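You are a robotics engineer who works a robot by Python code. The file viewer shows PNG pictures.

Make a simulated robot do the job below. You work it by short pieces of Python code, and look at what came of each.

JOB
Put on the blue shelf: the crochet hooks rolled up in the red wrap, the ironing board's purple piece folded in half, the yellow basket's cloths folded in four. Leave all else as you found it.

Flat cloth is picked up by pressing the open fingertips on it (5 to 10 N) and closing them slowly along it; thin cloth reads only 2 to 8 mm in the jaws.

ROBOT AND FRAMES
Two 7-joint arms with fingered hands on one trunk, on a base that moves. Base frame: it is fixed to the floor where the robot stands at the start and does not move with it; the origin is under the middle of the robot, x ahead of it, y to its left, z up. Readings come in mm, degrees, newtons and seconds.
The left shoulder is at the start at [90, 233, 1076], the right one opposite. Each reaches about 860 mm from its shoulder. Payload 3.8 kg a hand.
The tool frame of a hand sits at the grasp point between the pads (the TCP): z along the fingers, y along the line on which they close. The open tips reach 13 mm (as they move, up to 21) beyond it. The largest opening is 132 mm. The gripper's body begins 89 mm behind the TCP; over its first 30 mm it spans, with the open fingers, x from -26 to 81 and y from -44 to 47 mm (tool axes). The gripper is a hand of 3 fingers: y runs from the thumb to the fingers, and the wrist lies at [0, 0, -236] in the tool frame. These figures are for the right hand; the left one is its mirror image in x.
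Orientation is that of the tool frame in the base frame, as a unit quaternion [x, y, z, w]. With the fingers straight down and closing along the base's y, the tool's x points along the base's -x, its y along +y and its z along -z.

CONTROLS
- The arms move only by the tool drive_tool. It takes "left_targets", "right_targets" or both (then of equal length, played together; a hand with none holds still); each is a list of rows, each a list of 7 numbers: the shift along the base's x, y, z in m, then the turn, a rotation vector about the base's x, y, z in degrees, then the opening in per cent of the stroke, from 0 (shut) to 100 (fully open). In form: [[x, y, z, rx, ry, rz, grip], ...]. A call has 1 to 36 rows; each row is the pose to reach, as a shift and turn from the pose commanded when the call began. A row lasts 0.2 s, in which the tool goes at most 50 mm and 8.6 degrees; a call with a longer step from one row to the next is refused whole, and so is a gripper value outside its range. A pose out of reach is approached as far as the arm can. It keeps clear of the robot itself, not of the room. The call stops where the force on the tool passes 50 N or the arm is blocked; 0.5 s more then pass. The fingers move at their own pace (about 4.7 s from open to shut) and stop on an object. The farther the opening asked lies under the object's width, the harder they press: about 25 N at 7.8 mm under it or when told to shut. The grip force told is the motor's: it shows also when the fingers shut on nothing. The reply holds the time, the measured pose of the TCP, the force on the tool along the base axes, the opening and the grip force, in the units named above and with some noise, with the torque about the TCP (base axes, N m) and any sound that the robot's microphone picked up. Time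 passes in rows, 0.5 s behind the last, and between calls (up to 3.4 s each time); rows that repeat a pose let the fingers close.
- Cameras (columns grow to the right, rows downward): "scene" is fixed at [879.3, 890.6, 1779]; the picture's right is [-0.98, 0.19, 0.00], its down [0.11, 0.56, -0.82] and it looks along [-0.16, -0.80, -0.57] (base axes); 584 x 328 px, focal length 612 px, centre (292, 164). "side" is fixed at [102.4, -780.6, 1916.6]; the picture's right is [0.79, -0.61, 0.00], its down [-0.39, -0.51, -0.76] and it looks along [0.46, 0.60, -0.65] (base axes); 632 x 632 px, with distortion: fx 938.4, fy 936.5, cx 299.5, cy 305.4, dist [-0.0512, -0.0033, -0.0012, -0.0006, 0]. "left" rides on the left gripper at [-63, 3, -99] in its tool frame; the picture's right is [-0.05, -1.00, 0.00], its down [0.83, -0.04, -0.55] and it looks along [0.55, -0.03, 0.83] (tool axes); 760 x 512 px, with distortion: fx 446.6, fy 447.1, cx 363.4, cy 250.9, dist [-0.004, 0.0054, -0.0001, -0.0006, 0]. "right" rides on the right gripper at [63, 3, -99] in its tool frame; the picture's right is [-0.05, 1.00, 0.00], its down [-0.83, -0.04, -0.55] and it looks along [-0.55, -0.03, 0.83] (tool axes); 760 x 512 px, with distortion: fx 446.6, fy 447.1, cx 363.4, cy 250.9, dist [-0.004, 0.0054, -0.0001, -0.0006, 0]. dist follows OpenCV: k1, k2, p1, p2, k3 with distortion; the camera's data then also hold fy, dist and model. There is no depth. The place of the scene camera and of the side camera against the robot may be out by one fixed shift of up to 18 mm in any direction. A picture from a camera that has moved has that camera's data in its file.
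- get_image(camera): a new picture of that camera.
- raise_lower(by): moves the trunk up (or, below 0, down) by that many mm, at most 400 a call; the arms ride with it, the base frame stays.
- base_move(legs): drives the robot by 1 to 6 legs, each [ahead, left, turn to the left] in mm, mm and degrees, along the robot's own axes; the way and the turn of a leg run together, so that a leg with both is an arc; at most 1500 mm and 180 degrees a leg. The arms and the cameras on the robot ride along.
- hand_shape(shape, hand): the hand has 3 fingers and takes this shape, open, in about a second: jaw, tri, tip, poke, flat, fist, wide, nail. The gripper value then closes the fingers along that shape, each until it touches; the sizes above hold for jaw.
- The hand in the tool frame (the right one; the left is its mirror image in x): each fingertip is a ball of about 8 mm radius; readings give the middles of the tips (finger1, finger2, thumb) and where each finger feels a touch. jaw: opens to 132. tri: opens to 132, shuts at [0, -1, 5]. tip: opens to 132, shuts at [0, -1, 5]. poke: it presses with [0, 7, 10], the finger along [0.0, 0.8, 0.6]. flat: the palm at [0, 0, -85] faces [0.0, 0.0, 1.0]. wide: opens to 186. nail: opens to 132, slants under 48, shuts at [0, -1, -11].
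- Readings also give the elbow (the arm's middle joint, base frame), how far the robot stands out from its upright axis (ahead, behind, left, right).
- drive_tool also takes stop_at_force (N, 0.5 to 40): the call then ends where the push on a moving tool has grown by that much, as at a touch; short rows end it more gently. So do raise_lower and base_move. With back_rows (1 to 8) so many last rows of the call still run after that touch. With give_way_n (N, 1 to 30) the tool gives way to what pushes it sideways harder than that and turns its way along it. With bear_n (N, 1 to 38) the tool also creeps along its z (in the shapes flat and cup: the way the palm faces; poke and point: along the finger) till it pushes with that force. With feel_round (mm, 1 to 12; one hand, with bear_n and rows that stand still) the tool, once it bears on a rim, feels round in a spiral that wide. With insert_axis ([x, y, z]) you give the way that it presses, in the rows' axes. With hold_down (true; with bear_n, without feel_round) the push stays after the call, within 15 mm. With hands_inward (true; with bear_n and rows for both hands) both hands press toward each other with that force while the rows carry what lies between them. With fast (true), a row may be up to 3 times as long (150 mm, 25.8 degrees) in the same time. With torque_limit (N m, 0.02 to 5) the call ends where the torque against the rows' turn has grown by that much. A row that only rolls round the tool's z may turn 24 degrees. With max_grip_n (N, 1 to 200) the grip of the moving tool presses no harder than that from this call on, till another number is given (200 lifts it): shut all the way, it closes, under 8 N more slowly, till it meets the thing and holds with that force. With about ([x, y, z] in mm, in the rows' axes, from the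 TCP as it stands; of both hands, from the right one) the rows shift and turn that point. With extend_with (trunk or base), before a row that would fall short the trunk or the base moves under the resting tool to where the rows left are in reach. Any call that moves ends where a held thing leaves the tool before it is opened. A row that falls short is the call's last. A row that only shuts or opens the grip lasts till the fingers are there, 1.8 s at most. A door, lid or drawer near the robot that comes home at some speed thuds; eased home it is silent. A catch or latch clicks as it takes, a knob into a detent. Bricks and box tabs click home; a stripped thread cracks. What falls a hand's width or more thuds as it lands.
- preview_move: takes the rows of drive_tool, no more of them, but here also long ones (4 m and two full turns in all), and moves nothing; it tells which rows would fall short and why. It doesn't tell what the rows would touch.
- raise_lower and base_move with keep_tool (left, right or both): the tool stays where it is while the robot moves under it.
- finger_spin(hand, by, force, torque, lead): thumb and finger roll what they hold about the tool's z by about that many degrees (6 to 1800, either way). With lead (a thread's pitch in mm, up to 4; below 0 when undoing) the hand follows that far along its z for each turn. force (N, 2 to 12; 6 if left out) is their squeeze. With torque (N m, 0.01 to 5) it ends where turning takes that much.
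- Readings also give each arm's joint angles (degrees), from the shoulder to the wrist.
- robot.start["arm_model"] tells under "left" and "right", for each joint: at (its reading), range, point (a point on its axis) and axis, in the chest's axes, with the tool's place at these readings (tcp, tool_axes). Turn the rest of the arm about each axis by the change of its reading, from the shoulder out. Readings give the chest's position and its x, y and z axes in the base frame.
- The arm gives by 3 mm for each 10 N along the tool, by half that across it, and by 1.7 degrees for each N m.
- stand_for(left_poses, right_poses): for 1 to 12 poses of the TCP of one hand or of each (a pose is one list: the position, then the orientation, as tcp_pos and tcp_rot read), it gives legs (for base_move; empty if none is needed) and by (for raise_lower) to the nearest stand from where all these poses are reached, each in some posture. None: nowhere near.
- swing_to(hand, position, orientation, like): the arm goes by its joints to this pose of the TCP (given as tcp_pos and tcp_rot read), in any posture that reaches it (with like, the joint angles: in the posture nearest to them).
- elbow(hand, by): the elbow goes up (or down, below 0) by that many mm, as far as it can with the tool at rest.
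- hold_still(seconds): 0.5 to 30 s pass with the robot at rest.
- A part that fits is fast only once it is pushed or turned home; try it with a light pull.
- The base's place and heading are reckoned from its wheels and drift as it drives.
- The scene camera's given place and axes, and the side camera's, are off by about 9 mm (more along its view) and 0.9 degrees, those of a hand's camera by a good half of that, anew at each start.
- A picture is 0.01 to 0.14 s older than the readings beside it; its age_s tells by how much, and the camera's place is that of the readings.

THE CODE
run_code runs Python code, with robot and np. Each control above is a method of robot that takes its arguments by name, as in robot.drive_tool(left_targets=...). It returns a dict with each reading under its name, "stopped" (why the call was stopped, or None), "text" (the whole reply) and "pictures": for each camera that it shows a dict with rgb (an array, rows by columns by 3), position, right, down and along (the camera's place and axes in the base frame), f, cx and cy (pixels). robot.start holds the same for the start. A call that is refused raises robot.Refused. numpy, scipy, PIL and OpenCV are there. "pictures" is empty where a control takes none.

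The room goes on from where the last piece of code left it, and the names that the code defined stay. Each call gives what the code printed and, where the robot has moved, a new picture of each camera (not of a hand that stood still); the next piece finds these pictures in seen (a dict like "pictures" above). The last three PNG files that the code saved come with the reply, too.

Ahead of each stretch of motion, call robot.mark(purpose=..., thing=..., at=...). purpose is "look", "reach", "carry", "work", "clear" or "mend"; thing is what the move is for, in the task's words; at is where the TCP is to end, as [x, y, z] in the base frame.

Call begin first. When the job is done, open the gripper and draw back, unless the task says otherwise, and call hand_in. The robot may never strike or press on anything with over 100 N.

Request:
begin()

```text
The code runs in /workdir/runs/start0.
time_s: 0.0
left_tcp_pos: [460.8, 163.3, 983.4]
left_tcp_rot: [-0.003, 1.0, 0.001, -0.004]
left_contact_force: [0.0, 0.0, 0.0]
left_wrist_torque: [0.0, 0.0, 0.0]
left_finger_gap: 131.9
left_grip_force: 0.1
left_shape: jaw
left_fingertips: [[-12.2, 73.6, 4.6], [12.7, 73.8, 5.3], [0.3, -75.3, 3.5]]
left_joint angles: [126.5, 71.1, -73.6, 109.7, -69.2, 96.7, -21.0]
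left_elbow: [329.2, 427.1, 1176.0]
right_tcp_pos: [311.5, -196.8, 1240.4]
right_tcp_rot: [-0.002, 1.0, 0.002, 0.003]
right_contact_force: [0.0, 0.0, 0.0]
right_wrist_torque: [0.0, 0.0, 0.0]
right_finger_gap: 131.9
right_grip_force: 0.1
right_shape: jaw
right_fingertips: [[12.2, 73.9, 4.6], [-11.7, 73.3, 5.0], [-0.3, -75.3, 4.2]]
right_joint angles: [18.0, 147.1, 59.2, 87.3, -29.3, 114.8, 143.7]
right_elbow: [146.9, -398.0, 1327.0]
trunk travel left (down, up): [-366.0, 115.0]
robot x, y, heading: [0.5, 1.3, 0.1]
stands out: [550.0, 280.0, 490.0, 480.0]
chest position: [43.1, -0.0, 1065.7]
chest axes: [[0.8861, 0.0, -0.4635], [0.0, 1.0, 0.0], [0.4635, 0.0, 0.8861]]
at 0 s; pictures: scene, right, left, side
```

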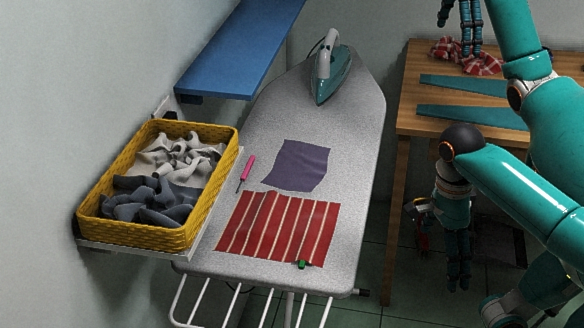

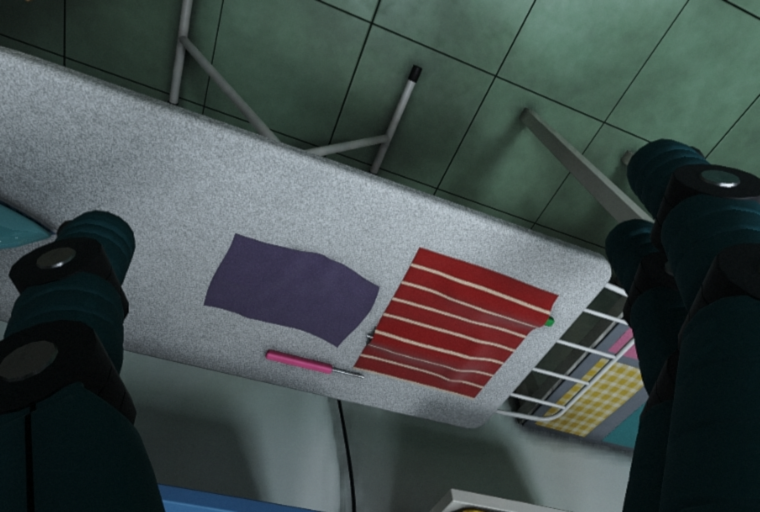

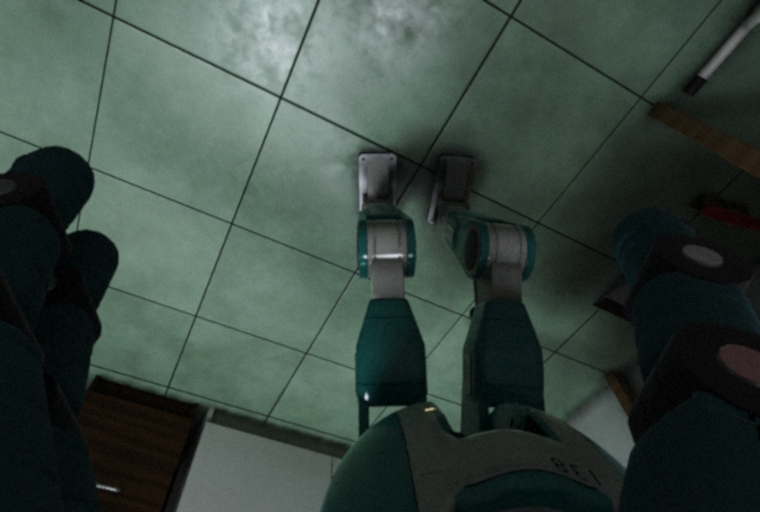

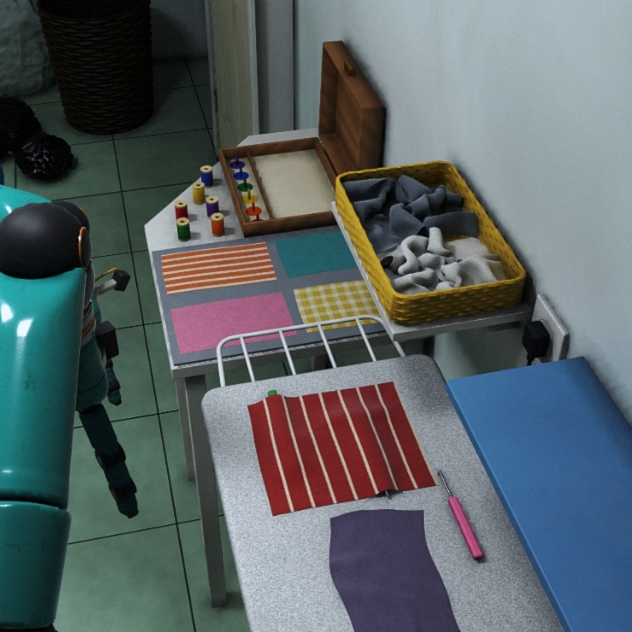

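```python
import numpy as np, cv2
from PIL import Image
S=robot.start
print(S.keys())
for k,v in S['pictures'].items():
    print(k,{a:(b if a!='rgb' else b.shape) for a,b in v.items()})
print(S['arm_model'])
P0=S['pictures']
def save(pic,name,box=None,sc=2,gam=1.0):
    im=pic['rgb'] if isinstance(pic,dict) else pic
    if box: im=im[box[1]:box[3],box[0]:box[2]]
    im=cv2.resize(np.ascontiguousarray(im),None,fx=sc,fy=sc,interpolation=cv2.INTER_CUBIC)
    if gam!=1: im=(255*(im/255.)**gam).astype(np.uint8)
    Image.fromarray(im).save(name)
save(P0['scene'],'a.png',(50,0,420,328),4)
save(P0['side'],'b.png',(190,300,632,632),3)
save(P0['right'],'c.png',(180,200,620,450),3)
```

```text
dict_keys(['stopped', 'text', 'time_s', 'left_tcp_pos', 'left_tcp_rot', 'left_contact_force', 'left_wrist_torque', 'left_finger_gap', 'left_grip_force', 'left_shape', 'left_fingertips', 'left_joint angles', 'left_elbow', 'right_tcp_pos', 'right_tcp_rot', 'right_contact_force', 'right_wrist_torque', 'right_finger_gap', 'right_grip_force', 'right_shape', 'right_fingertips', 'right_joint angles', 'right_elbow', 'trunk travel left (down, up)', 'robot x, y, heading', 'stands out', 'chest position', 'chest axes', 'pictures', 'arm_model'])
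scene {'position': array([ 879.3,  890.6, 1779. ]), 'right': array([-0.9808,  0.1948,  0.    ]), 'down': array([ 0.1114,  0.5608, -0.8205]), 'along': array([-0.1599, -0.8047, -0.5717]), 'f': 612.1, 'cx': 292.0, 'cy': 164.0, 'age_s': 0.043, 'rgb': (328, 584, 3)}
right {'position': array([ 249.4, -194.3, 1338.9]), 'right': array([0.0466, 0.9989, 0.0051]), 'down': array([ 0.827 , -0.0414,  0.5606]), 'along': array([ 0.5602, -0.0218, -0.8281]), 'f': 446.6, 'cx': 363.4, 'cy': 250.9, 'fy': 447.1, 'dist': array([-0.004 ,  0.0054, -0.0001, -0.0006,  0.    ]), 'model': 'radial', 'age_s': 0.029, 'rgb': (512, 760, 3)}
left {'position': array([ 525.1,  166.8, 1081.4]), 'right': array([ 0.0594, -0.9982, -0.0038]), 'down': array([-0.8256, -0.0512,  0.5619]), 'along': array([-0.5612, -0.0303, -0.8272]), 'f': 446.6, 'cx': 363.4, 'cy': 250.9, 'fy': 447.1, 'dist': array([-0.004 ,  0.0054, -0.0001, -0.0006,  0.    ]), 'model': 'radial', 'age_s': 0.027, 'rgb': (512, 760, 3)}
side {'position': array([ 102.4, -780.6, 1916.6]), 'right': array([ 0.7934, -0.6086,  0.    ]), 'down': array([-0.3938, -0.5134, -0.7624]), 'along': array([ 0.464 ,  0.6049, -0.6471]), 'f': 938.4, 'cx': 299.5, 'cy': 305.4, 'fy': 936.5, 'dist': array([-0.0512, -0.0033, -0.0012, -0.0006,  0.    ]), 'model': 'radial', 'age_s': 0.024, 'rgb': (632, 632, 3)}
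{'left': {'at': [126.5, 71.09, -73.63, 109.69, -69.16, 96.75, -21.02], 'range': [[-66.0, 170.0], [-23.0, 147.0], [-147.0, 147.0], [2.0, 144.0], [-164.0, 164.0], [-115.0, 115.0], [-172.0, 172.0]], 'point': [[20.0, 173.9, 0.0], [36.4, 233.3, 31.1], [82.2, 297.9, 86.5], [202.6, 426.8, 230.5], [245.9, 349.9, 276.9], [300.5, 162.7, 331.1], [325.5, 162.8, 282.1]], 'axis': [[0.0, -0.9553, -0.2955], [-0.5948, -0.2376, 0.768], [-0.4736, -0.6684, -0.5735], [0.7537, 0.0293, -0.6565], [-0.2694, 0.925, -0.268], [0.8283, 0.3645, 0.4254], [-0.4562, -0.002, 0.8899]], 'slides': [False, False, False, False, False, False, False], 'tcp': [408.3, 163.2, 120.8], 'tool_axes': [[-0.8899, -0.0063, -0.4562], [-0.0065, 1.0, -0.0011], [0.4562, 0.002, -0.8899]]}, 'right': {'at': [18.03, 147.11, 59.2, 87.34, -29.31, 114.84, 143.69], 'range': [[-66.0, 170.0], [-23.0, 147.0], [-147.0, 147.0], [2.0, 144.0], [-164.0, 164.0], [-115.0, 115.0], [-172.0, 172.0]], 'point': [[20.0, -173.9, 0.0], [26.3, -242.6, 1.0], [7.1, -296.0, 79.3], [-29.3, -398.3, 279.3], [-9.6, -345.9, 361.9], [45.8, -197.8, 488.1], [71.6, -197.6, 439.6]], 'axis': [[0.0, -0.9553, 0.2955], [-0.9509, -0.0915, -0.2957], [-0.1986, -0.5524, 0.8096], [-0.9383, 0.3457, 0.0057], [0.2735, 0.732, 0.6239], [-0.7146, 0.5888, -0.3776], [0.4694, 0.0034, -0.883]], 'slides': [False, False, False, False, False, False, False], 'tcp': [156.7, -197.0, 279.4], 'tool_axes': [[-0.883, -0.004, -0.4694], [-0.0052, 1.0, 0.0011], [0.4694, 0.0034, -0.883]]}}
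at 0 s; pictures: a.png, b.png, c.png
```

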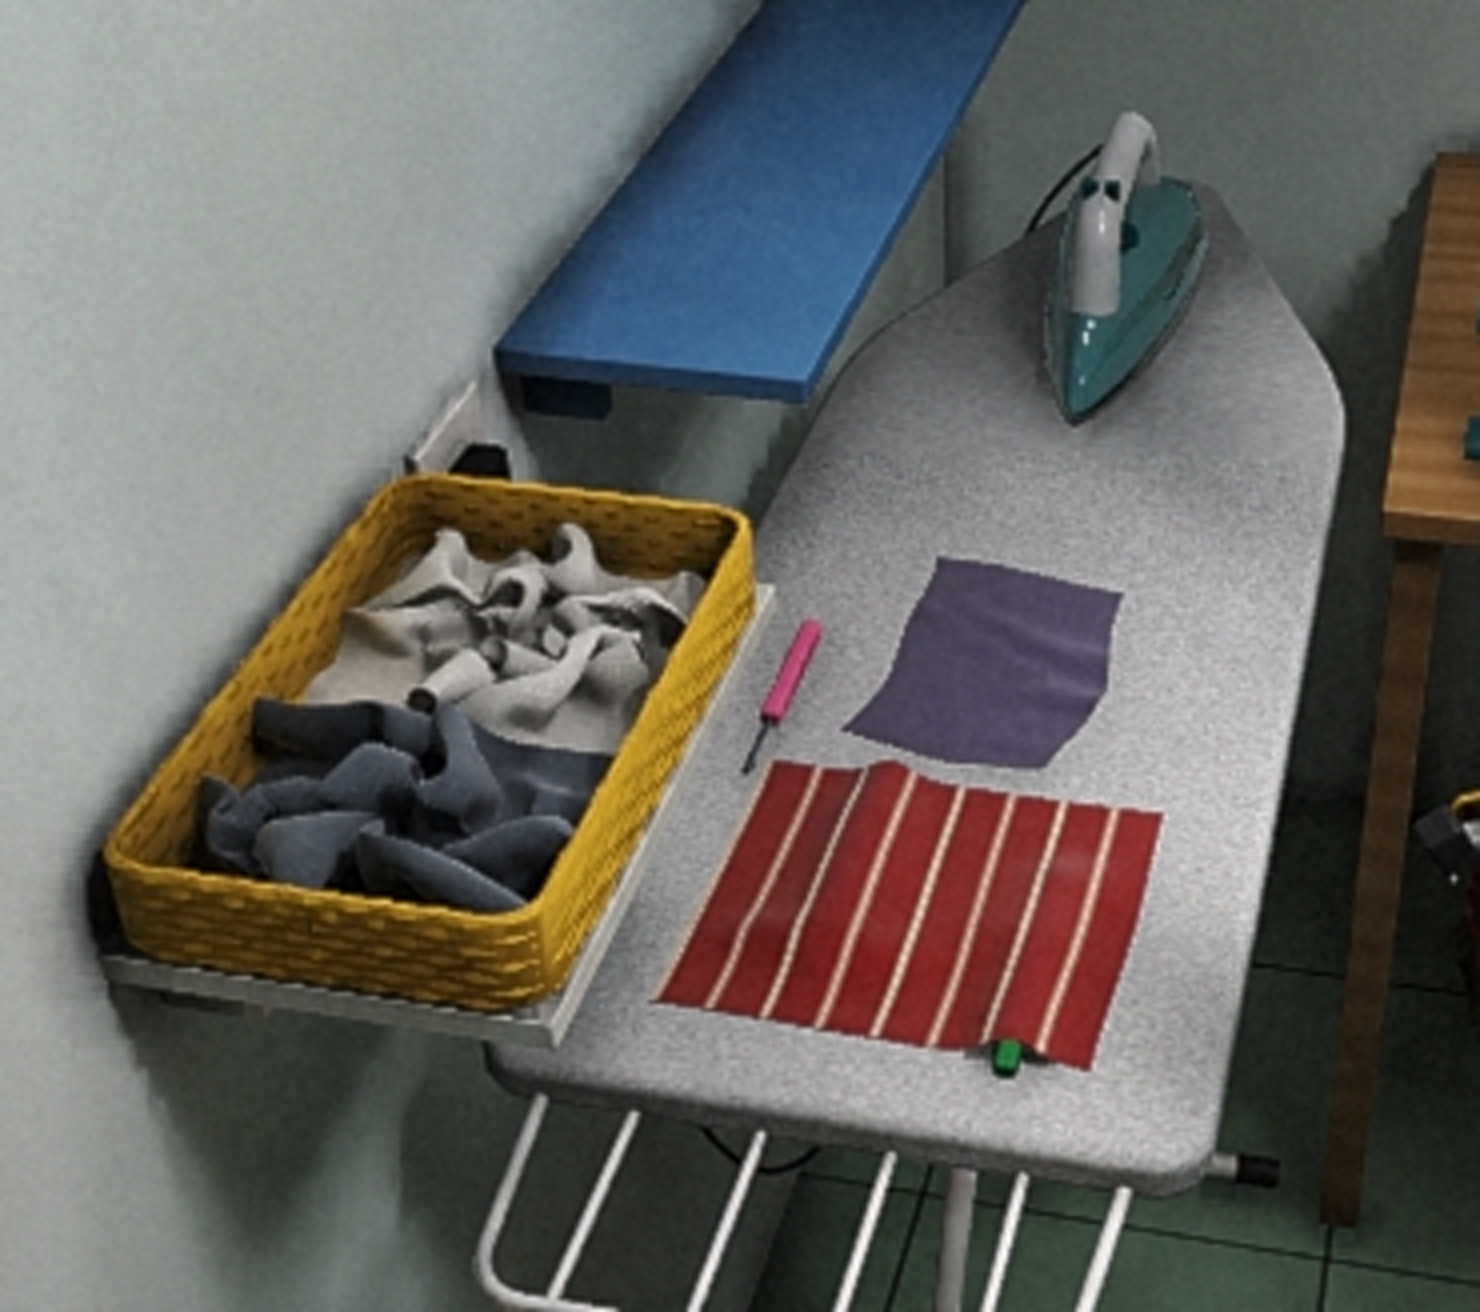

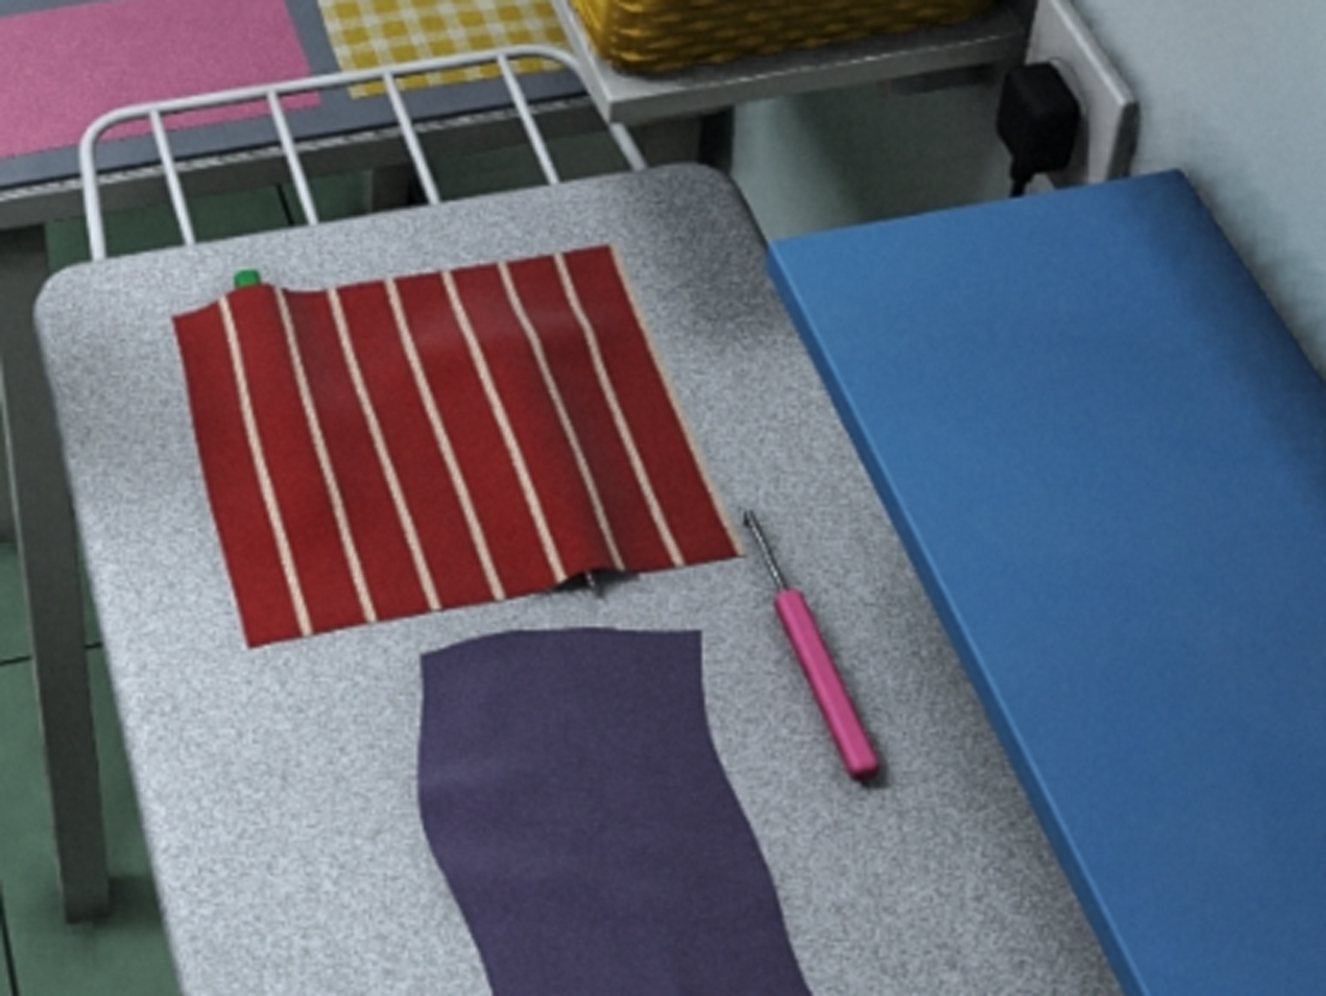

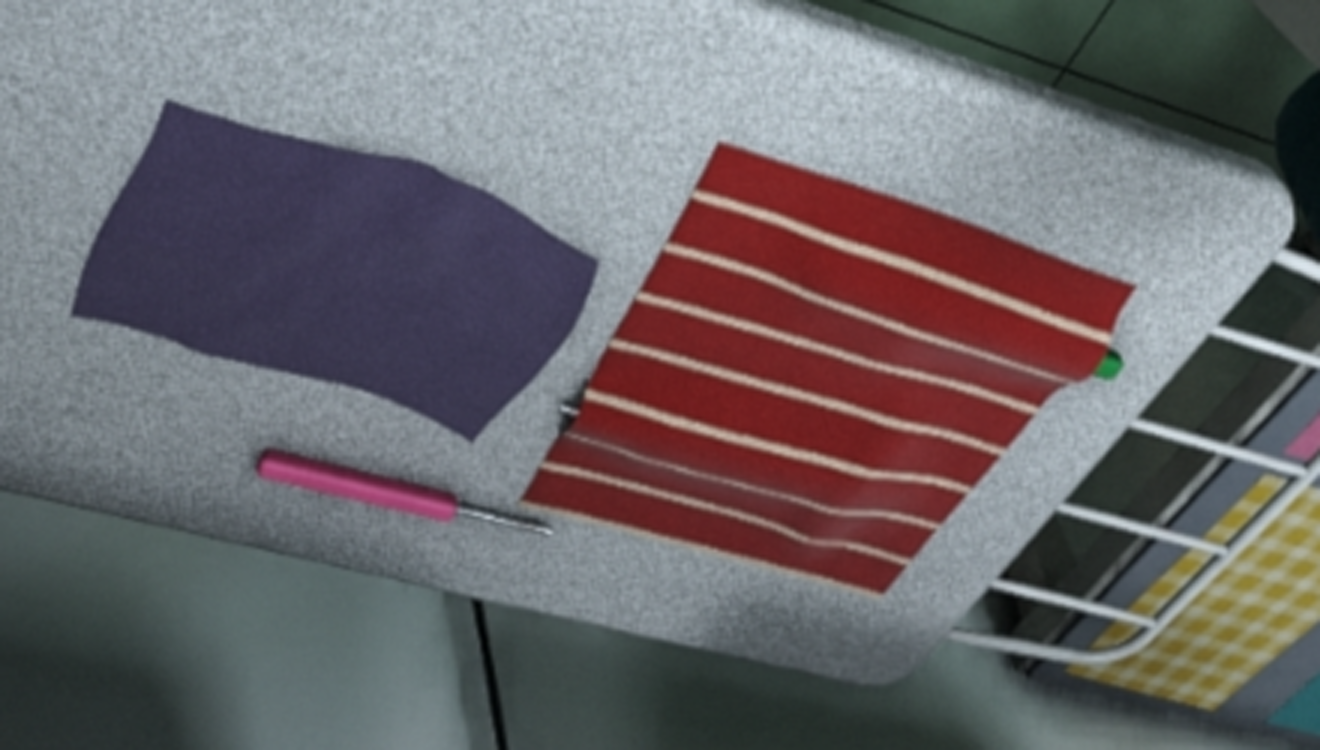

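```python
def ray(p,u,v):
    fy=p.get('fy',p['f'])
    K=np.array([[p['f'],0,p['cx']],[0,fy,p['cy']],[0,0,1.]])
    d=np.array(p.get('dist',np.zeros(5)),float)
    x,y=cv2.undistortPoints(np.array([[[u,v]]],float),K,d)[0,0]
    r=np.array(p['right'])*x+np.array(p['down'])*y+np.array(p['along'])
    return np.array(p['position'],float),r/np.linalg.norm(r)
def onz(p,u,v,z):
    o,r=ray(p,u,v); return o+r*(z-o[2])/r[2]
def tri(*obs):
    A=np.zeros((3,3));b=np.zeros(3);rs=[]
    for p,u,v in obs:
        o,r=ray(p,u,v);M=np.eye(3)-np.outer(r,r);A+=M;b+=M@o;rs.append((o,M))
    X=np.linalg.solve(A,b)
    return X,[round(float(np.linalg.norm(M@(X-o))),1) for o,M in rs]
def proj(p,X):
    X=np.atleast_2d(np.array(X,float))-np.array(p['position'])
    c=np.stack([X@np.array(p['right']),X@np.array(p['down']),X@np.array(p['along'])],1)
    fy=p.get('fy',p['f'])
    K=np.array([[p['f'],0,p['cx']],[0,fy,p['cy']],[0,0,1.]])
    d=np.array(p.get('dist',np.zeros(5)),float)
    uv,_=cv2.projectPoints(c,np.zeros(3),np.zeros(3),K,d)
    return uv[:,0]
np.set_printoptions(precision=1,suppress=True,linewidth=150)
sc=lambda x,y:(P0['scene'],50+(x+.5)/4-.5,(y+.5)/4-.5)
sd=lambda x,y:(P0['side'],190+(x+.5)/3-.5,300+(y+.5)/3-.5)
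rh=lambda x,y:(P0['right'],180+(x+.5)/3-.5,200+(y+.5)/3-.5)
pts={
'wrap near-R':[sc(1162,814),sd(248,647),rh(720,142)],
'wrap near-L':[sc(1090,1070),sd(173,318),rh(1135,288)],
'wrap far-L':[sc(652,1001),sd(619,245),rh(884,596)],
'wrap far-R':[sc(770,761),sd(745,555),rh(522,500)],
'purple nearL':[sc(1044,768),sd(421,655),rh(598,262)],
'purple farL':[sc(842,730),sd(701,631),rh(473,442)],
'purple nearR':[sc(1123,594),rh(167,100)],
'purple farR':[sc(938,557),rh(72,316)],
'pink tip':[sc(746,772),sd(748,512),rh(552,533)],
'pink end':[sc(812,623),sd(866,772),rh(262,462)],
'green end':[sc(1006,1068),sd(247,275),rh(1118,365)],
'tip3':[sd(598,592),rh(562,408)],
'shelf front-left':[sc(808,384),sd(770,243)],
'shelf back-left':[sc(497,348),sd(1183,170)],
}
for k,o in pts.items():
    print(k,*tri(*o), [tri(o[i],o[j])[0] for i in range(len(o)) for j in range(i)])
save(P0['side'],'a.png',(320,140,560,360),5)
save(P0['scene'],'b.png',(60,100,260,270),6)
```

```text
wrap near-R [ 547.2 -149.6  904.3] [16.0, 8.5, 11.3] [array([ 548.3, -157.7,  905.6]), array([ 551.3, -146.8,  908.4]), array([ 550.2, -138.9,  884.9])]
wrap near-L [635.   34.2 900.4] [13.5, 5.4, 8.7] [array([637.3,  29.8, 901.7]), array([638. ,  34.6, 901.5]), array([636.2,  44.3, 888.6])]
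wrap far-L [847.3 -56.  896.1] [16.5, 4.9, 14.2] [array([849.5, -63.8, 900. ]), array([848.8, -53.8, 899.2]), array([860.8, -41.2, 872.4])]
wrap far-R [ 760.5 -241.9  898.1] [18.7, 7.9, 14.7] [array([ 761.1, -251.1,  902.9]), array([ 763.2, -238.5,  902.6]), array([ 769. , -232.4,  875.8])]
purple nearL [ 604.8 -199.8  905.6] [17.0, 8.8, 12.3] [array([ 605.5, -208.5,  908.1]), array([ 608.7, -196.7,  910. ]), array([ 608.6, -190.2,  886.2])]
purple farL [ 714.8 -262.   900.3] [18.1, 9.0, 13.8] [array([ 714.9, -271.3,  904.4]), array([ 718. , -258.3,  905.3]), array([ 721. , -253.5,  879.8])]
purple nearR [ 520.6 -359.   912.6] [14.9, 14.9] [array([ 520.6, -359. ,  912.6])]
purple farR [ 629.1 -424.8  909.9] [16.2, 16.2] [array([ 629.1, -424.8,  909.9])]
pink tip [ 776.3 -227.4  904.2] [18.1, 8.6, 13.6] [array([ 776.7, -236.3,  908.1]), array([ 779.4, -224.1,  908.7]), array([ 783.1, -218.5,  884.6])]
pink end [ 717.2 -362.6  907.1] [20.9, 10.5, 15.7] [array([ 716.4, -372.7,  913.1]), array([ 720.9, -358. ,  912.9]), array([ 723.4, -355.4,  884.8])]
green end [677.4  32.  905.8] [14.5, 4.1, 11.1] [array([680.3,  26.8, 908.1]), array([679.6,  32.6, 906.9]), array([684.1,  47. , 886.7])]
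tip3 [ 696.9 -209.8  883.3] [4.3, 4.3] [array([ 696.9, -209.8,  883.3])]
shelf front-left [ 727.  -267.9 1139.7] [12.1, 12.1] [array([ 727. , -267.9, 1139.7])]
shelf back-left [ 890.6 -338.9 1139.8] [12.4, 12.4] [array([ 890.6, -338.9, 1139.8])]
at 0 s; pictures: a.png, b.png
```

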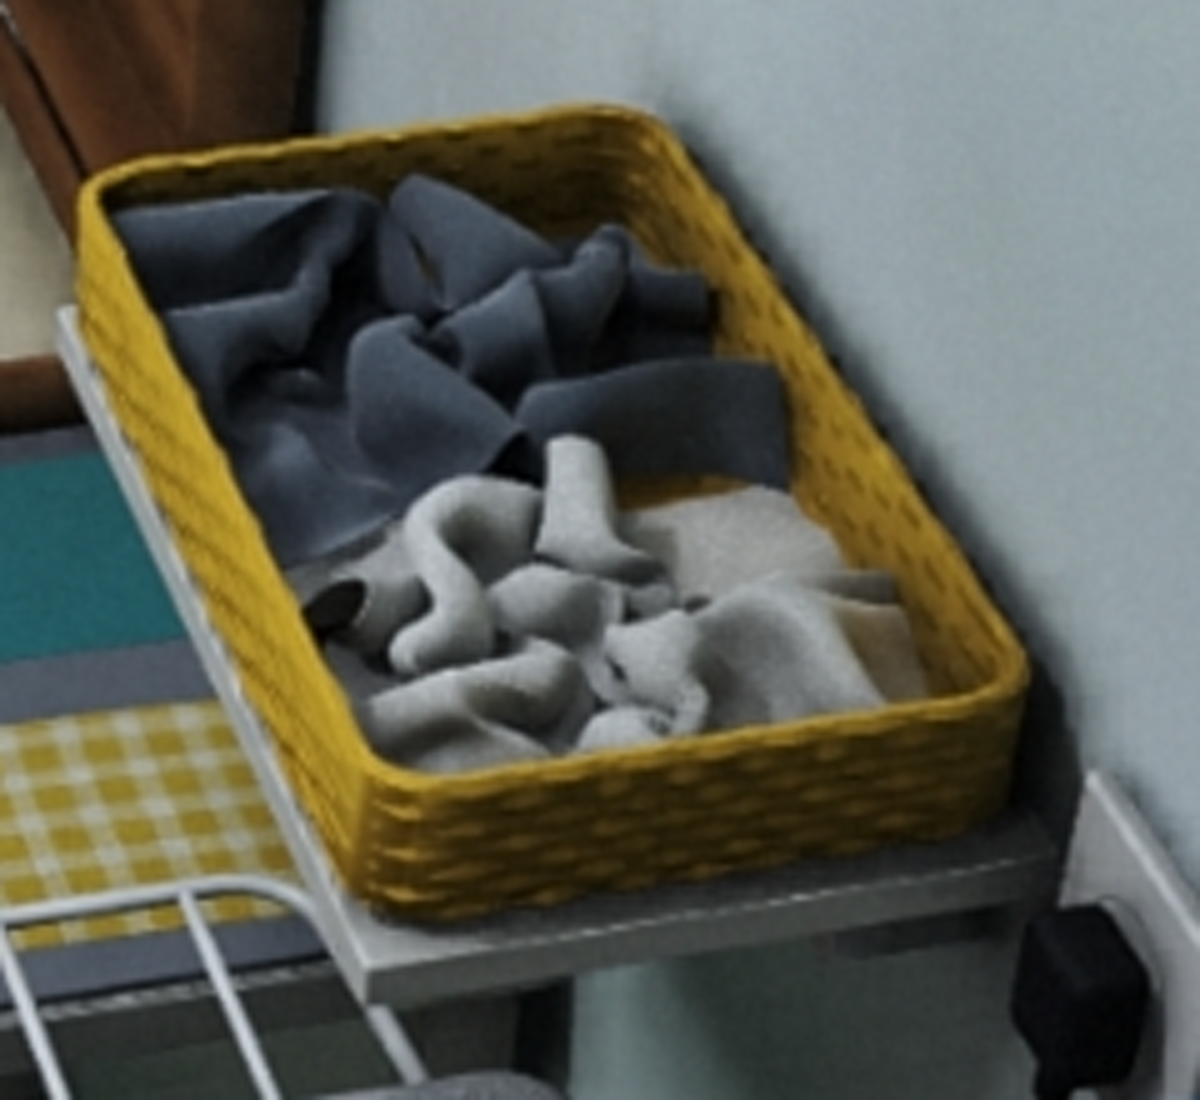

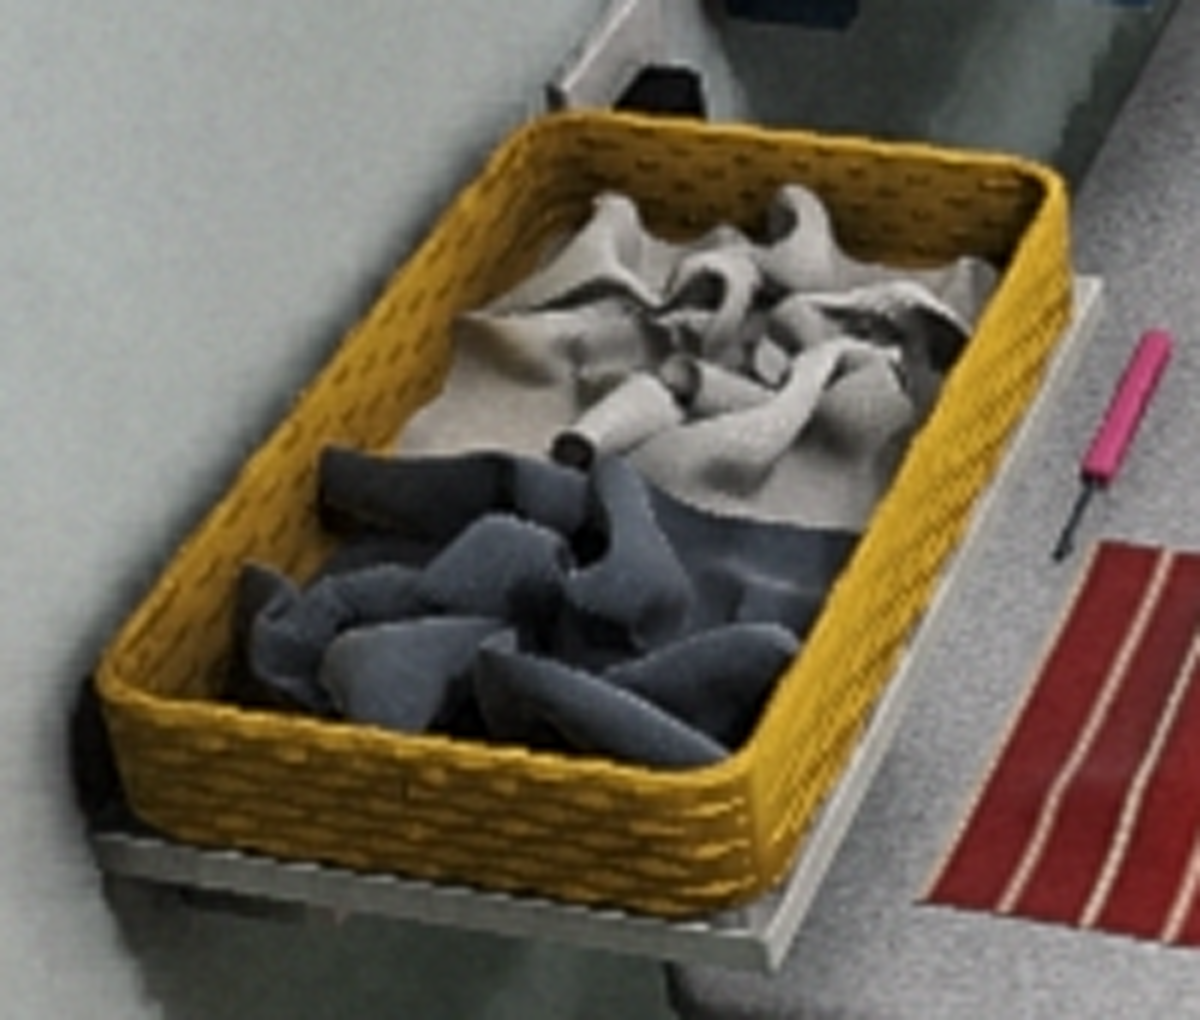

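```python
from scipy.optimize import least_squares
from scipy.spatial.transform import Rotation as Rot
def adj(p,d):
    R=Rot.from_rotvec(np.radians(d[3:6])).as_matrix()
    q=dict(p); q['position']=np.array(p['position'])+d[:3]
    for a in('right','down','along'): q[a]=R@np.array(p[a])
    return q
sd5=lambda x,y:(P0['side'],320+(x+.5)/5-.5,140+(y+.5)/5-.5)
sc6=lambda x,y:(P0['scene'],60+(x+.5)/6-.5,100+(y+.5)/6-.5)
pts['bshelf front-right top']=[sd5(366,970),sc6(1101,280)]
pts['bshelf front-left top']=[sd5(58,312),sc6(768,935)]
pts['iron tip']=[sc(1074,424),(P0['right'],55,233)]
names=list(pts)
flat=[n for n in names if n.startswith('wrap') or n.startswith('purple')]
def cname(p): return [k for k in P0 if P0[k] is p][0]
cams=['scene','side','right']
def res(x):
    C={c:adj(P0[c],x[6*i:6*i+6]) for i,c in enumerate(cams)}
    zb=x[18];X=x[19:].reshape(-1,3);r=[]
    for n,Xi in zip(names,X):
        for p,u,v in pts[n]:
            r+=list((proj(C[cname(p)],Xi)[0]-[u,v])/0.6)
        if n in flat: r.append((Xi[2]-zb)/0.7)
    for i,c in enumerate(cams):
        s=(12,0.6) if c!='right' else (4,0.35)
        r+=list(x[6*i:6*i+3]/s[0])+list(x[6*i+3:6*i+6]/s[1])
    r.append((X[names.index('shelf front-left')][2]-X[names.index('shelf back-left')][2])/1)
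    r.append((X[names.index('bshelf front-right top')][2]-X[names.index('bshelf front-left top')][2])/1)
    return np.array(r)
x0=np.r_[np.zeros(18),895,np.concatenate([tri(*pts[n])[0] for n in names])]
sol=least_squares(res,x0,loss='soft_l1')
x=sol.x;print(x[:18].reshape(3,6),x[18],np.abs(sol.fun).max())
C0={c:adj(P0[c],x[6*i:6*i+6]) for i,c in enumerate(cams)}
XX=dict(zip(names,x[19:].reshape(-1,3)))
zb=x[18]
e1=onz(C0['right'],0,46,zb-5);e2=onz(C0['right'],585,247,zb-5)
th=np.degrees(np.arctan2(*(e2-e1)[[1,0]]))-90;print('board edge',e1,e2,th)
d=XX['bshelf front-left top']-XX['bshelf front-right top'];print(np.degrees(np.arctan2(d[1],d[0]))-90)
TH=th
def toB(X,th=None):
    t=np.radians(TH if th is None else th);X=np.array(X,float)
    return np.stack([X[...,0]*np.cos(t)+X[...,1]*np.sin(t),-X[...,0]*np.sin(t)+X[...,1]*np.cos(t),X[...,2]],-1)
for n in names: print(n,XX[n],toB(XX[n]))
print('board near',toB(e1),toB(e2))
for nm,c,u,v,z in [('far edge','right',130,352,zb-5),('far edge','right',440,422,zb-5),('end','right',600,285,zb-5),('end','right',495,413,zb-5),('board taper near','scene',386,105,zb),('taper far','scene',262,88,zb),('nose','scene',352,47,zb),('shelf front','scene',306,0,XX['shelf front-left'][2]),('shelf back','scene',241,0,XX['shelf front-left'][2]),('table corner','scene',396,128,750),('table corner side','side',172,370,750)]:
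    print(nm,toB(onz(C0[c],u,v,z)))
for nm,a,b in [('rim FR',sd5(385,770),sc6(1050,170)),('rim BR',sd5(1018,675),sc6(545,122)),('rim FL',sd5(88,190),sc6(735,772)),('rim BL',sd5(645,112),sc6(105,685))]:
    X,e=tri((C0['side'],)+a[1:],(C0['scene'],)+b[1:]);print(nm,toB(X),e)
```

```text
[[ -2.4  11.8 -10.6   0.6  -0.4  -0.1]
 [ 19.   -1.7  -9.9   0.2  -0.1   0.4]
 [ -0.9  -0.8   1.9   0.2  -0.3  -0.5]] 883.5987571134831 1.8583506267722782
board edge [ 309.  -538.7  878.6] [575.5  69.7 878.6] -23.656885898052124
-23.822658624957043
wrap near-R [ 559.7 -138.7  883.5] [568.3  97.6 883.5]
wrap near-L [648.9  48.6 883.6] [574.8 304.9 883.6]
wrap far-L [860.1 -45.9 883.3] [806.3 303.1 883.3]
wrap far-R [ 772.4 -234.7  883.2] [801.7  95.  883.2]
purple nearL [ 618.  -190.5  884.7] [642.5  73.5 884.7]
purple farL [ 726.9 -255.   883.7] [768.1  58.1 883.7]
purple nearR [ 525.9 -360.7  883.5] [ 626.4 -119.4  883.5]
purple farR [ 635.7 -427.6  883.7] [ 753.9 -136.6  883.7]
pink tip [ 788.3 -220.2  889.2] [810.4 114.7 889.2]
pink end [ 727.7 -356.9  890.9] [809.7 -34.9 890.9]
green end [691.3  46.1 889.7] [614.7 319.6 889.7]
tip3 [ 703.5 -211.2  886.6] [729.1  88.8 886.6]
shelf front-left [ 737.2 -253.6 1121.8] [ 777.1   63.5 1121.8]
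shelf back-left [ 900.5 -326.1 1122.4] [ 955.6   62.6 1122.4]
bshelf front-right top [ 774.5 -119.9 1081.7] [ 757.5  201.  1081.7]
bshelf front-left top [ 903.5  172.3 1081.7] [ 758.4  520.3 1081.7]
iron tip [ 509.6 -571.2  888.8] [ 695.9 -318.7  888.8]
board near [ 499.2 -369.5  878.6] [499.2 294.8 878.6]
far edge [ 888.  -223.9  878.6]
far edge [886.1 282.1 878.6]
end [543.4 351.2 878.6]
end [832.6 358.3 878.6]
board taper near [ 507.  -370.   883.6]
taper far [ 881.1 -396.2  883.6]
nose [ 655.  -738.4  883.6]
shelf front [ 771.3 -513.8 1121.8]
shelf back [ 956.6 -476.4 1121.8]
table corner [ 473.6 -467.4  750. ]
table corner side [480.8 548.5 750. ]
rim FR [ 766.   218.9 1134.8] [1.6, 1.6]
rim BR [ 942.3  219.4 1132.3] [0.3, 0.3]
rim FL [ 764.9  512.1 1131. ] [0.7, 0.7]
rim BL [ 945.   513.5 1131.4] [1.0, 1.0]
at 0 s; pictures: none, as the robot has not moved
```

```python
import datetime
TH=-23.7
def fromB(X): return toB(X,-TH)
RB=Rot.from_euler('z',TH,degrees=True)
for nm,p,u,v,z in [('board foot',C0['right'],416,68,15),('board foot in',C0['right'],375,172,15),('foot2',C0['right'],188,0,15),('table leg',C0['scene'],385,305,0),('small table leg',C0['right'],525,115,0)]:
    print(nm,toB(onz(p,u,v,z)))
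for u,v in[(378,155),(455,157),(378,210)]: print('toe',onz(P0['left'],u,v,20))
def ori(yaw=0,tu=0,tv=0):
    """hand down; tool y (thumb->fingers) points along yaw (deg, from +u toward +v). then fingers tilted toward +u by tu, toward +v by tv. Board frame."""
    y=np.array([np.cos(np.radians(yaw)),np.sin(np.radians(yaw)),0]);z=np.array([0,0,-1.]);x=np.cross(y,z)
    R=Rot.from_matrix(np.stack([x,y,z],1))
    return Rot.from_rotvec(np.radians([tv,-tu,0]))*R
AM=S['arm_model']
def fk(hand,q,chest_p,chest_A):
    m=AM[hand];R=np.eye(3);t=np.zeros(3);pts_=[]
    for i in range(7):
        p=np.array(m['point'][i]);a=np.array(m['axis'][i]);a=a/np.linalg.norm(a)
        pts_.append(R@p+t)
        Ri=Rot.from_rotvec(a*np.radians(q[i]-m['at'][i])).as_matrix()
        t=t+R@(p-Ri@p);R=R@Ri
    A=np.array(chest_A).T
    T=R@np.array(m['tcp'])+t;Rt=R@np.array(m['tool_axes']).T
    return A@T+chest_p,A@Rt,[A@p+chest_p for p in pts_]
for h in('left','right'):
    T,R,pp=fk(h,S[h+'_joint angles'],np.array(S['chest position']),S['chest axes']);print(T,Rot.from_matrix(R).as_quat().round(3).tolist(),np.array(pp))
def test(stand,hand,poses):
    L=[list(np.array(p)-[stand[0],stand[1],0])+list(R.as_quat()) for p,R in poses]
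    r=robot.stand_for(**{hand+'_poses':L})
    return r.get('text')
for st in[(130,30),(180,30)]:
    print(st)
    print(test(st,'left',[((850,440,1100),ori(0,30)),((850,290,1100),ori(0,30)),((700,300,890),ori(0)),((700,50,890),ori(-90)),((700,-120,890),ori(-90)),((520,200,890),ori(0))]))
    print(test(st,'right',[((810,15,890),ori(90,25)),((700,220,890),ori(0)),((615,270,890),ori(0)),((900,-90,1140),ori(0,30)),((860,-400,1140),ori(0,30)),((520,-200,890),ori(0))]))
```

```text
board foot [516.5 171.2  15. ]
board foot in [851.  178.2  15. ]
foot2 [ 571.1 -451.7   15. ]
table leg [ 441.8 -419.     0. ]
small table leg [526.1 538.8   0. ]
toe [ 97.2 108.6  20. ]
toe [103.8 -85.   20. ]
toe [-59.2  96.4  20. ]
[461.1 163.  983.6] [-0.003, 1.0, 0.001, -0.003] [[  60.8  173.9 1056.4]
 [  89.8  233.3 1076.4]
 [ 156.   297.9 1104.2]
 [ 329.4  426.8 1176.1]
 [ 389.3  349.9 1197.2]
 [ 462.7  162.7 1220. ]
 [ 462.3  162.8 1165. ]]
[ 311.7 -196.9 1240.7] [-0.002, 1.0, 0.002, 0.003] [[  60.8 -173.9 1056.4]
 [  66.9 -242.6 1054.4]
 [  86.2 -296.  1132.7]
 [ 146.7 -398.3 1326.7]
 [ 202.5 -346.  1390.8]
 [ 310.2 -198.  1477. ]
 [ 310.5 -197.7 1422.1]]
(130, 30)
legs: [[75.0, -75.0, 0.0], [0.0, 0.0, -15.0]]
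by: 100.0
legs: [[150.0, 150.0, 0.0]]
by: 100.0
(180, 30)
legs: [[75.0, -75.0, 0.0]]
by: 100.0
legs: [[0.0, 75.0, 0.0], [0.0, 0.0, 30.0]]
by: 100.0
at 0 s; pictures: scene, side
```

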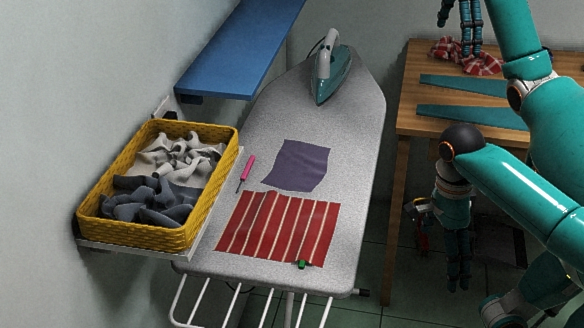

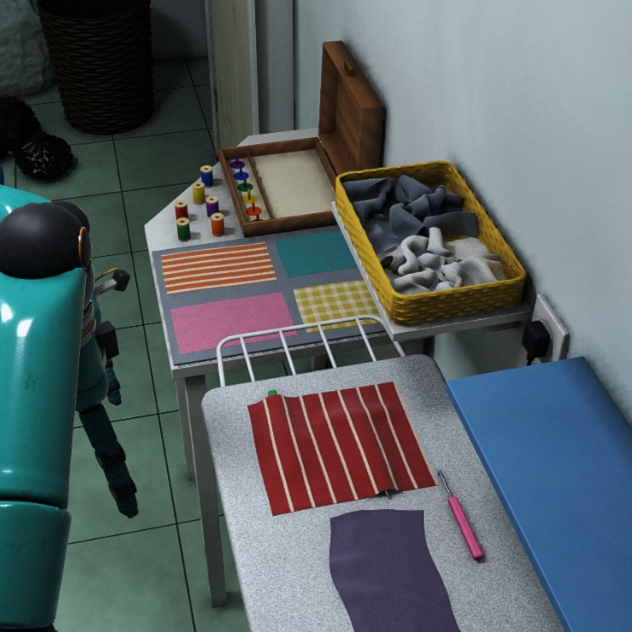

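```python
robot.mark(purpose="reach",thing="ironing board's purple piece",at=[461,163,1083])
r=robot.raise_lower(by=100)
print(r['text'])
```

```text
time_s: 1.8
left_tcp_pos: [462.4, 164.0, 1079.8]
left_tcp_rot: [-0.003, 1.0, 0.003, -0.006]
left_contact_force: [-0.4, 0.2, 0.4]
left_wrist_torque: [-0.03, -0.07, 0.0]
left_finger_gap: 131.9
left_grip_force: 0.1
left_shape: jaw
left_fingertips: [[-12.2, 73.6, 4.6], [12.7, 73.8, 5.3], [0.3, -75.3, 3.5]]
left_joint angles: [96.4, 57.9, -57.4, 98.3, -79.7, 105.6, -26.0]
left_elbow: [310.8, 406.1, 1234.1]
right_tcp_pos: [291.6, -197.8, 1354.9]
right_tcp_rot: [-0.003, 0.999, 0.003, 0.033]
right_contact_force: [-0.1, -0.4, 0.4]
right_wrist_torque: [0.05, -0.01, 0.0]
right_finger_gap: 131.9
right_grip_force: 0.0
right_shape: jaw
right_fingertips: [[12.2, 73.9, 4.6], [-11.7, 73.3, 5.0], [-0.3, -75.3, 4.2]]
right_joint angles: [-11.8, 146.6, 75.6, 84.4, -36.8, 114.8, 143.6]
right_elbow: [117.1, -397.8, 1433.0]
trunk travel left (down, up): [-466.0, 15.0]
robot x, y, heading: [0.5, 1.3, 0.1]
stands out: [550.0, 280.0, 470.0, 480.0]
chest position: [-3.3, 0.0, 1171.9]
chest axes: [[0.9814, 0.0001, -0.1921], [-0.0001, 1.0, 0.0], [0.1921, 0.0, 0.9814]]
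the right hand was carried 20.0 mm aside
at 2 s; pictures: scene, right, left, side
```

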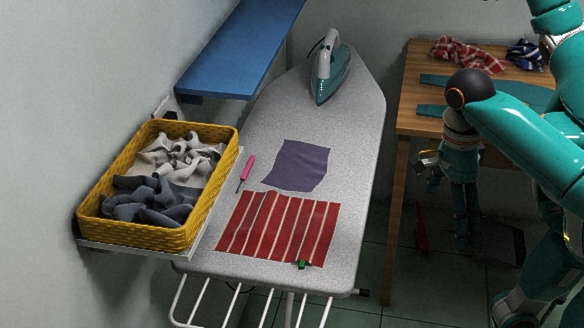

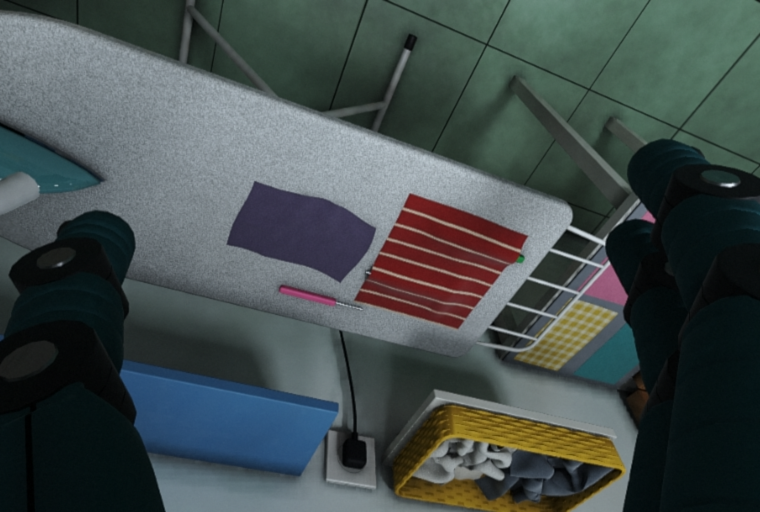

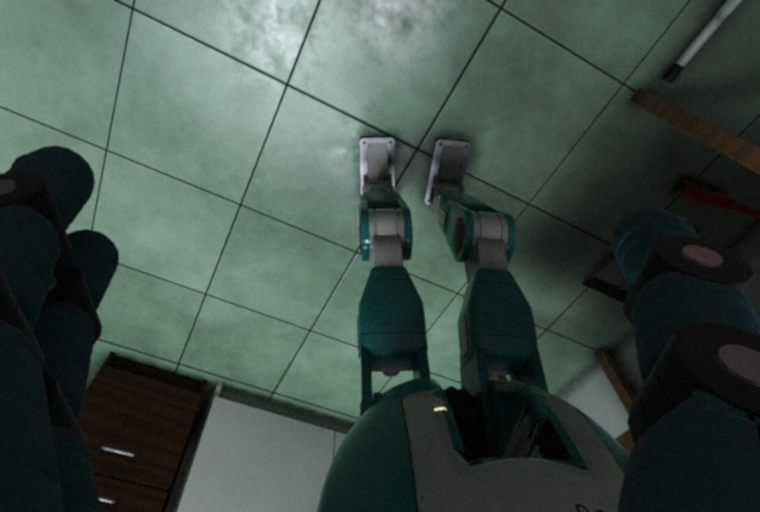

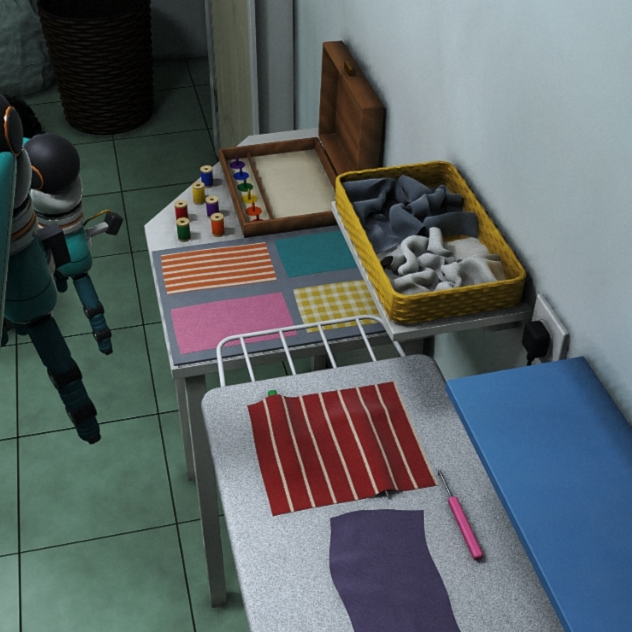

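```python
ST=dict(r); P1=r['pictures'] if r['pictures'] else seen
P1=dict(seen)
def ik(hand,p,R,q0,cp,cA,w=0.02):
    lo,hi=np.array(AM[hand]['range']).T
    Rm=R.as_matrix()
    def f(q):
        T,Rt,_=fk(hand,q,cp,cA)
        return np.r_[T-p,Rot.from_matrix(Rt@Rm.T).as_rotvec()*300,w*(q-q0)]
    s=least_squares(f,np.clip(q0,lo+2.1,hi-2.1),bounds=(lo+2,hi-2),max_nfev=60)
    return s.x,np.linalg.norm(s.fun[:6])
cp=np.array(ST['chest position']);cA=ST['chest axes']
qn=np.array([70,40,-45,80,-70,90,-20.])
def ikbest(hand,p,R,cp=cp,cA=cA):
    best=None
    for sg in(1,-1):
      for q7 in(-90,90):
        q0=np.array([60,40,sg*45,80,sg*70,70,q7*1.])
        q,e=ik(hand,p,R,q0,cp,cA,0.005)
        if best is None or e<best[1]-0.5: best=(q,e)
    return best
for st in[(230,30),(270,30)]:
    print(st)
    for h,L in[('left',[((850,440,1100),(0,30)),((850,290,1100),(0,30)),((700,300,890),(0,)),((700,50,890),(-90,)),((700,-120,890),(-90,)),((700,-120,890),(-90,20)),((520,200,890),(0,))]),
      ('right',[((810,15,890),(90,25)),((700,220,890),(0,)),((615,270,890),(0,)),((700,50,890),(90,)),((700,-120,890),(90,)),((900,-90,1140),(0,30)),((860,-400,1140),(0,30)),((520,-200,890),(0,))])]:
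        for p,o in L:
            q,e=ikbest(h,np.array(p)-[st[0],st[1],0],ori(*o));print(h,p,o,round(e),q.round(),fk(h,q,cp,cA)[2][3].round())
```

```text
(230, 30)
left (850, 440, 1100) (0, 30) 0 [105.   5.  85.  82. 121.  97. 122.] [ 358.  172. 1196.]
left (850, 290, 1100) (0, 30) 0 [103. -15.  74.  91. 122. 100. 136.] [ 320.   74. 1157.]
left (700, 300, 890) (0,) 0 [114. -21. 122. 102.  93.  80. 121.] [ 294.   34. 1181.]
left (700, 50, 890) (-90,) 0 [ 90.  34. -73.  89. -96.  87. 163.] [ 356.  296. 1146.]
left (700, -120, 890) (-90,) 0 [103.   4. -82.  53. -87.  81. 160.] [ 341.  116. 1169.]
left (700, -120, 890) (-90, 20) 0 [  83.    2.  -60.   76. -136.   98.  170.] [ 328.  140. 1071.]
left (520, 200, 890) (0,) 0 [  58.   58.  -49.  140. -104.  102.  -93.] [ 248.  461. 1070.]
right (810, 15, 890) (90, 25) 0 [ 56. -21.   7.  83. 155.  99. 102.] [227. -87. 963.]
right (700, 220, 890) (0,) 0 [ 102.   -8.  -73.   36.  -95.   86. -116.] [ 312.  -62. 1152.]
right (615, 270, 890) (0,) 0 [ 102.  -11.  -73.   48.  -96.   86. -101.] [ 300.  -46. 1148.]
right (700, 50, 890) (90,) 0 [ 89.  26. -70.  83. -99.  90. 164.] [ 359. -258. 1131.]
right (700, -120, 890) (90,) 0 [  75.   50.  -59.  100. -101.   94.  153.] [ 310. -402. 1113.]
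right (900, -90, 1140) (0, 30) 0 [111. -18.  74.  68. 118.  94. 161.] [ 303.  -46. 1196.]
right (860, -400, 1140) (0, 30) 0 [109.  11.  85.  73. 118.  97. 124.] [ 359. -200. 1230.]
right (520, -200, 890) (0,) 0 [  53.   73.  -47.  142. -101.   93. -103.] [ 197. -514. 1115.]
(270, 30)
left (850, 440, 1100) (0, 30) 0 [104.   2.  83.  93. 121. 102. 116.] [ 355.  157. 1186.]
left (850, 290, 1100) (0, 30) 0 [100. -18.  71. 102. 122. 105. 132.] [ 309.   60. 1143.]
left (700, 300, 890) (0,) 0 [122. -21. 132. 112.  92.  73. 115.] [ 284.   23. 1212.]
left (700, 50, 890) (-90,) 0 [  80.   32.  -63.   98. -104.   97.  169.] [ 345.  305. 1099.]
left (700, -120, 890) (-90,) 0 [110.   8. -94.  66. -76.  72. 168.] [ 344.  124. 1210.]
left (700, -120, 890) (-90, 20) 0 [ 112.    9.  -95.   84. -101.   71. -167.] [ 345.  129. 1219.]
left (520, 200, 890) (0,) 21 [  49.   50.  -42.  142. -106.  113.  -91.] [ 235.  441. 1017.]
right (810, 15, 890) (90, 25) 0 [ 49. -21.  -1.  93. 156. 105. 103.] [203. -92. 940.]
right (700, 220, 890) (0,) 0 [ 100.   -2.  -73.   54.  -97.   87. -105.] [ 326.  -90. 1146.]
right (615, 270, 890) (0,) 0 [103.  -9. -76.  59. -94.  85. -92.] [ 307.  -55. 1154.]
right (700, 50, 890) (90,) 0 [ 114.   29. -104.   93.  -74.   61.  170.] [ 356. -236. 1261.]
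right (700, -120, 890) (90,) 0 [  72.   52.  -58.  110. -102.   95.  159.] [ 298. -418. 1107.]
right (900, -90, 1140) (0, 30) 0 [101. -21.  56.  81. 127. 105. 160.] [ 298.  -43. 1150.]
right (860, -400, 1140) (0, 30) 0 [108.   8.  84.  85. 118. 102. 118.] [ 358. -183. 1221.]
right (520, -200, 890) (0,) 26 [  36.   58.  -26.  142. -105.  113. -106.] [ 172. -489. 1017.]
at 2 s; pictures: none, as the robot has not moved
```

```python
robot.mark(purpose="reach",thing="red wrap",at=[391,-345,1355])
r=robot.base_move(legs=[[210,-3,-23.8]])
ST=dict(r);print(r['text'])
```

```text
time_s: 4.0
left_tcp_pos: [692.5, -89.6, 1083.6]
left_tcp_rot: [0.21, 0.978, 0.002, -0.002]
left_contact_force: [0.0, 0.2, 0.2]
left_wrist_torque: [-0.02, 0.01, 0.0]
left_finger_gap: 131.9
left_grip_force: 0.0
left_shape: jaw
left_fingertips: [[-12.2, 73.6, 4.6], [12.7, 73.8, 5.3], [0.3, -75.3, 3.5]]
left_joint angles: [96.7, 58.0, -57.3, 98.5, -79.6, 105.7, -25.9]
left_elbow: [655.9, 192.9, 1236.1]
right_tcp_pos: [385.9, -346.6, 1357.3]
right_tcp_rot: [0.209, 0.977, -0.005, 0.037]
right_contact_force: [-0.1, 0.1, 0.1]
right_wrist_torque: [-0.01, -0.01, 0.0]
right_finger_gap: 131.9
right_grip_force: 0.1
right_shape: jaw
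right_fingertips: [[12.2, 73.9, 4.6], [-11.7, 73.3, 5.0], [-0.3, -75.3, 4.2]]
right_joint angles: [-11.6, 146.6, 75.7, 84.3, -36.8, 114.9, 143.7]
right_elbow: [146.1, -458.0, 1432.8]
trunk travel left (down, up): [-467.0, 14.0]
robot x, y, heading: [202.8, -48.1, -24.6]
stands out: [550.0, 280.0, 470.0, 480.0]
chest position: [200.8, -45.4, 1171.6]
chest axes: [[0.8937, -0.4066, -0.1899], [0.4141, 0.9102, -0.0001], [0.1728, -0.0786, 0.9818]]
at 4 s; pictures: scene, right, left, side
```

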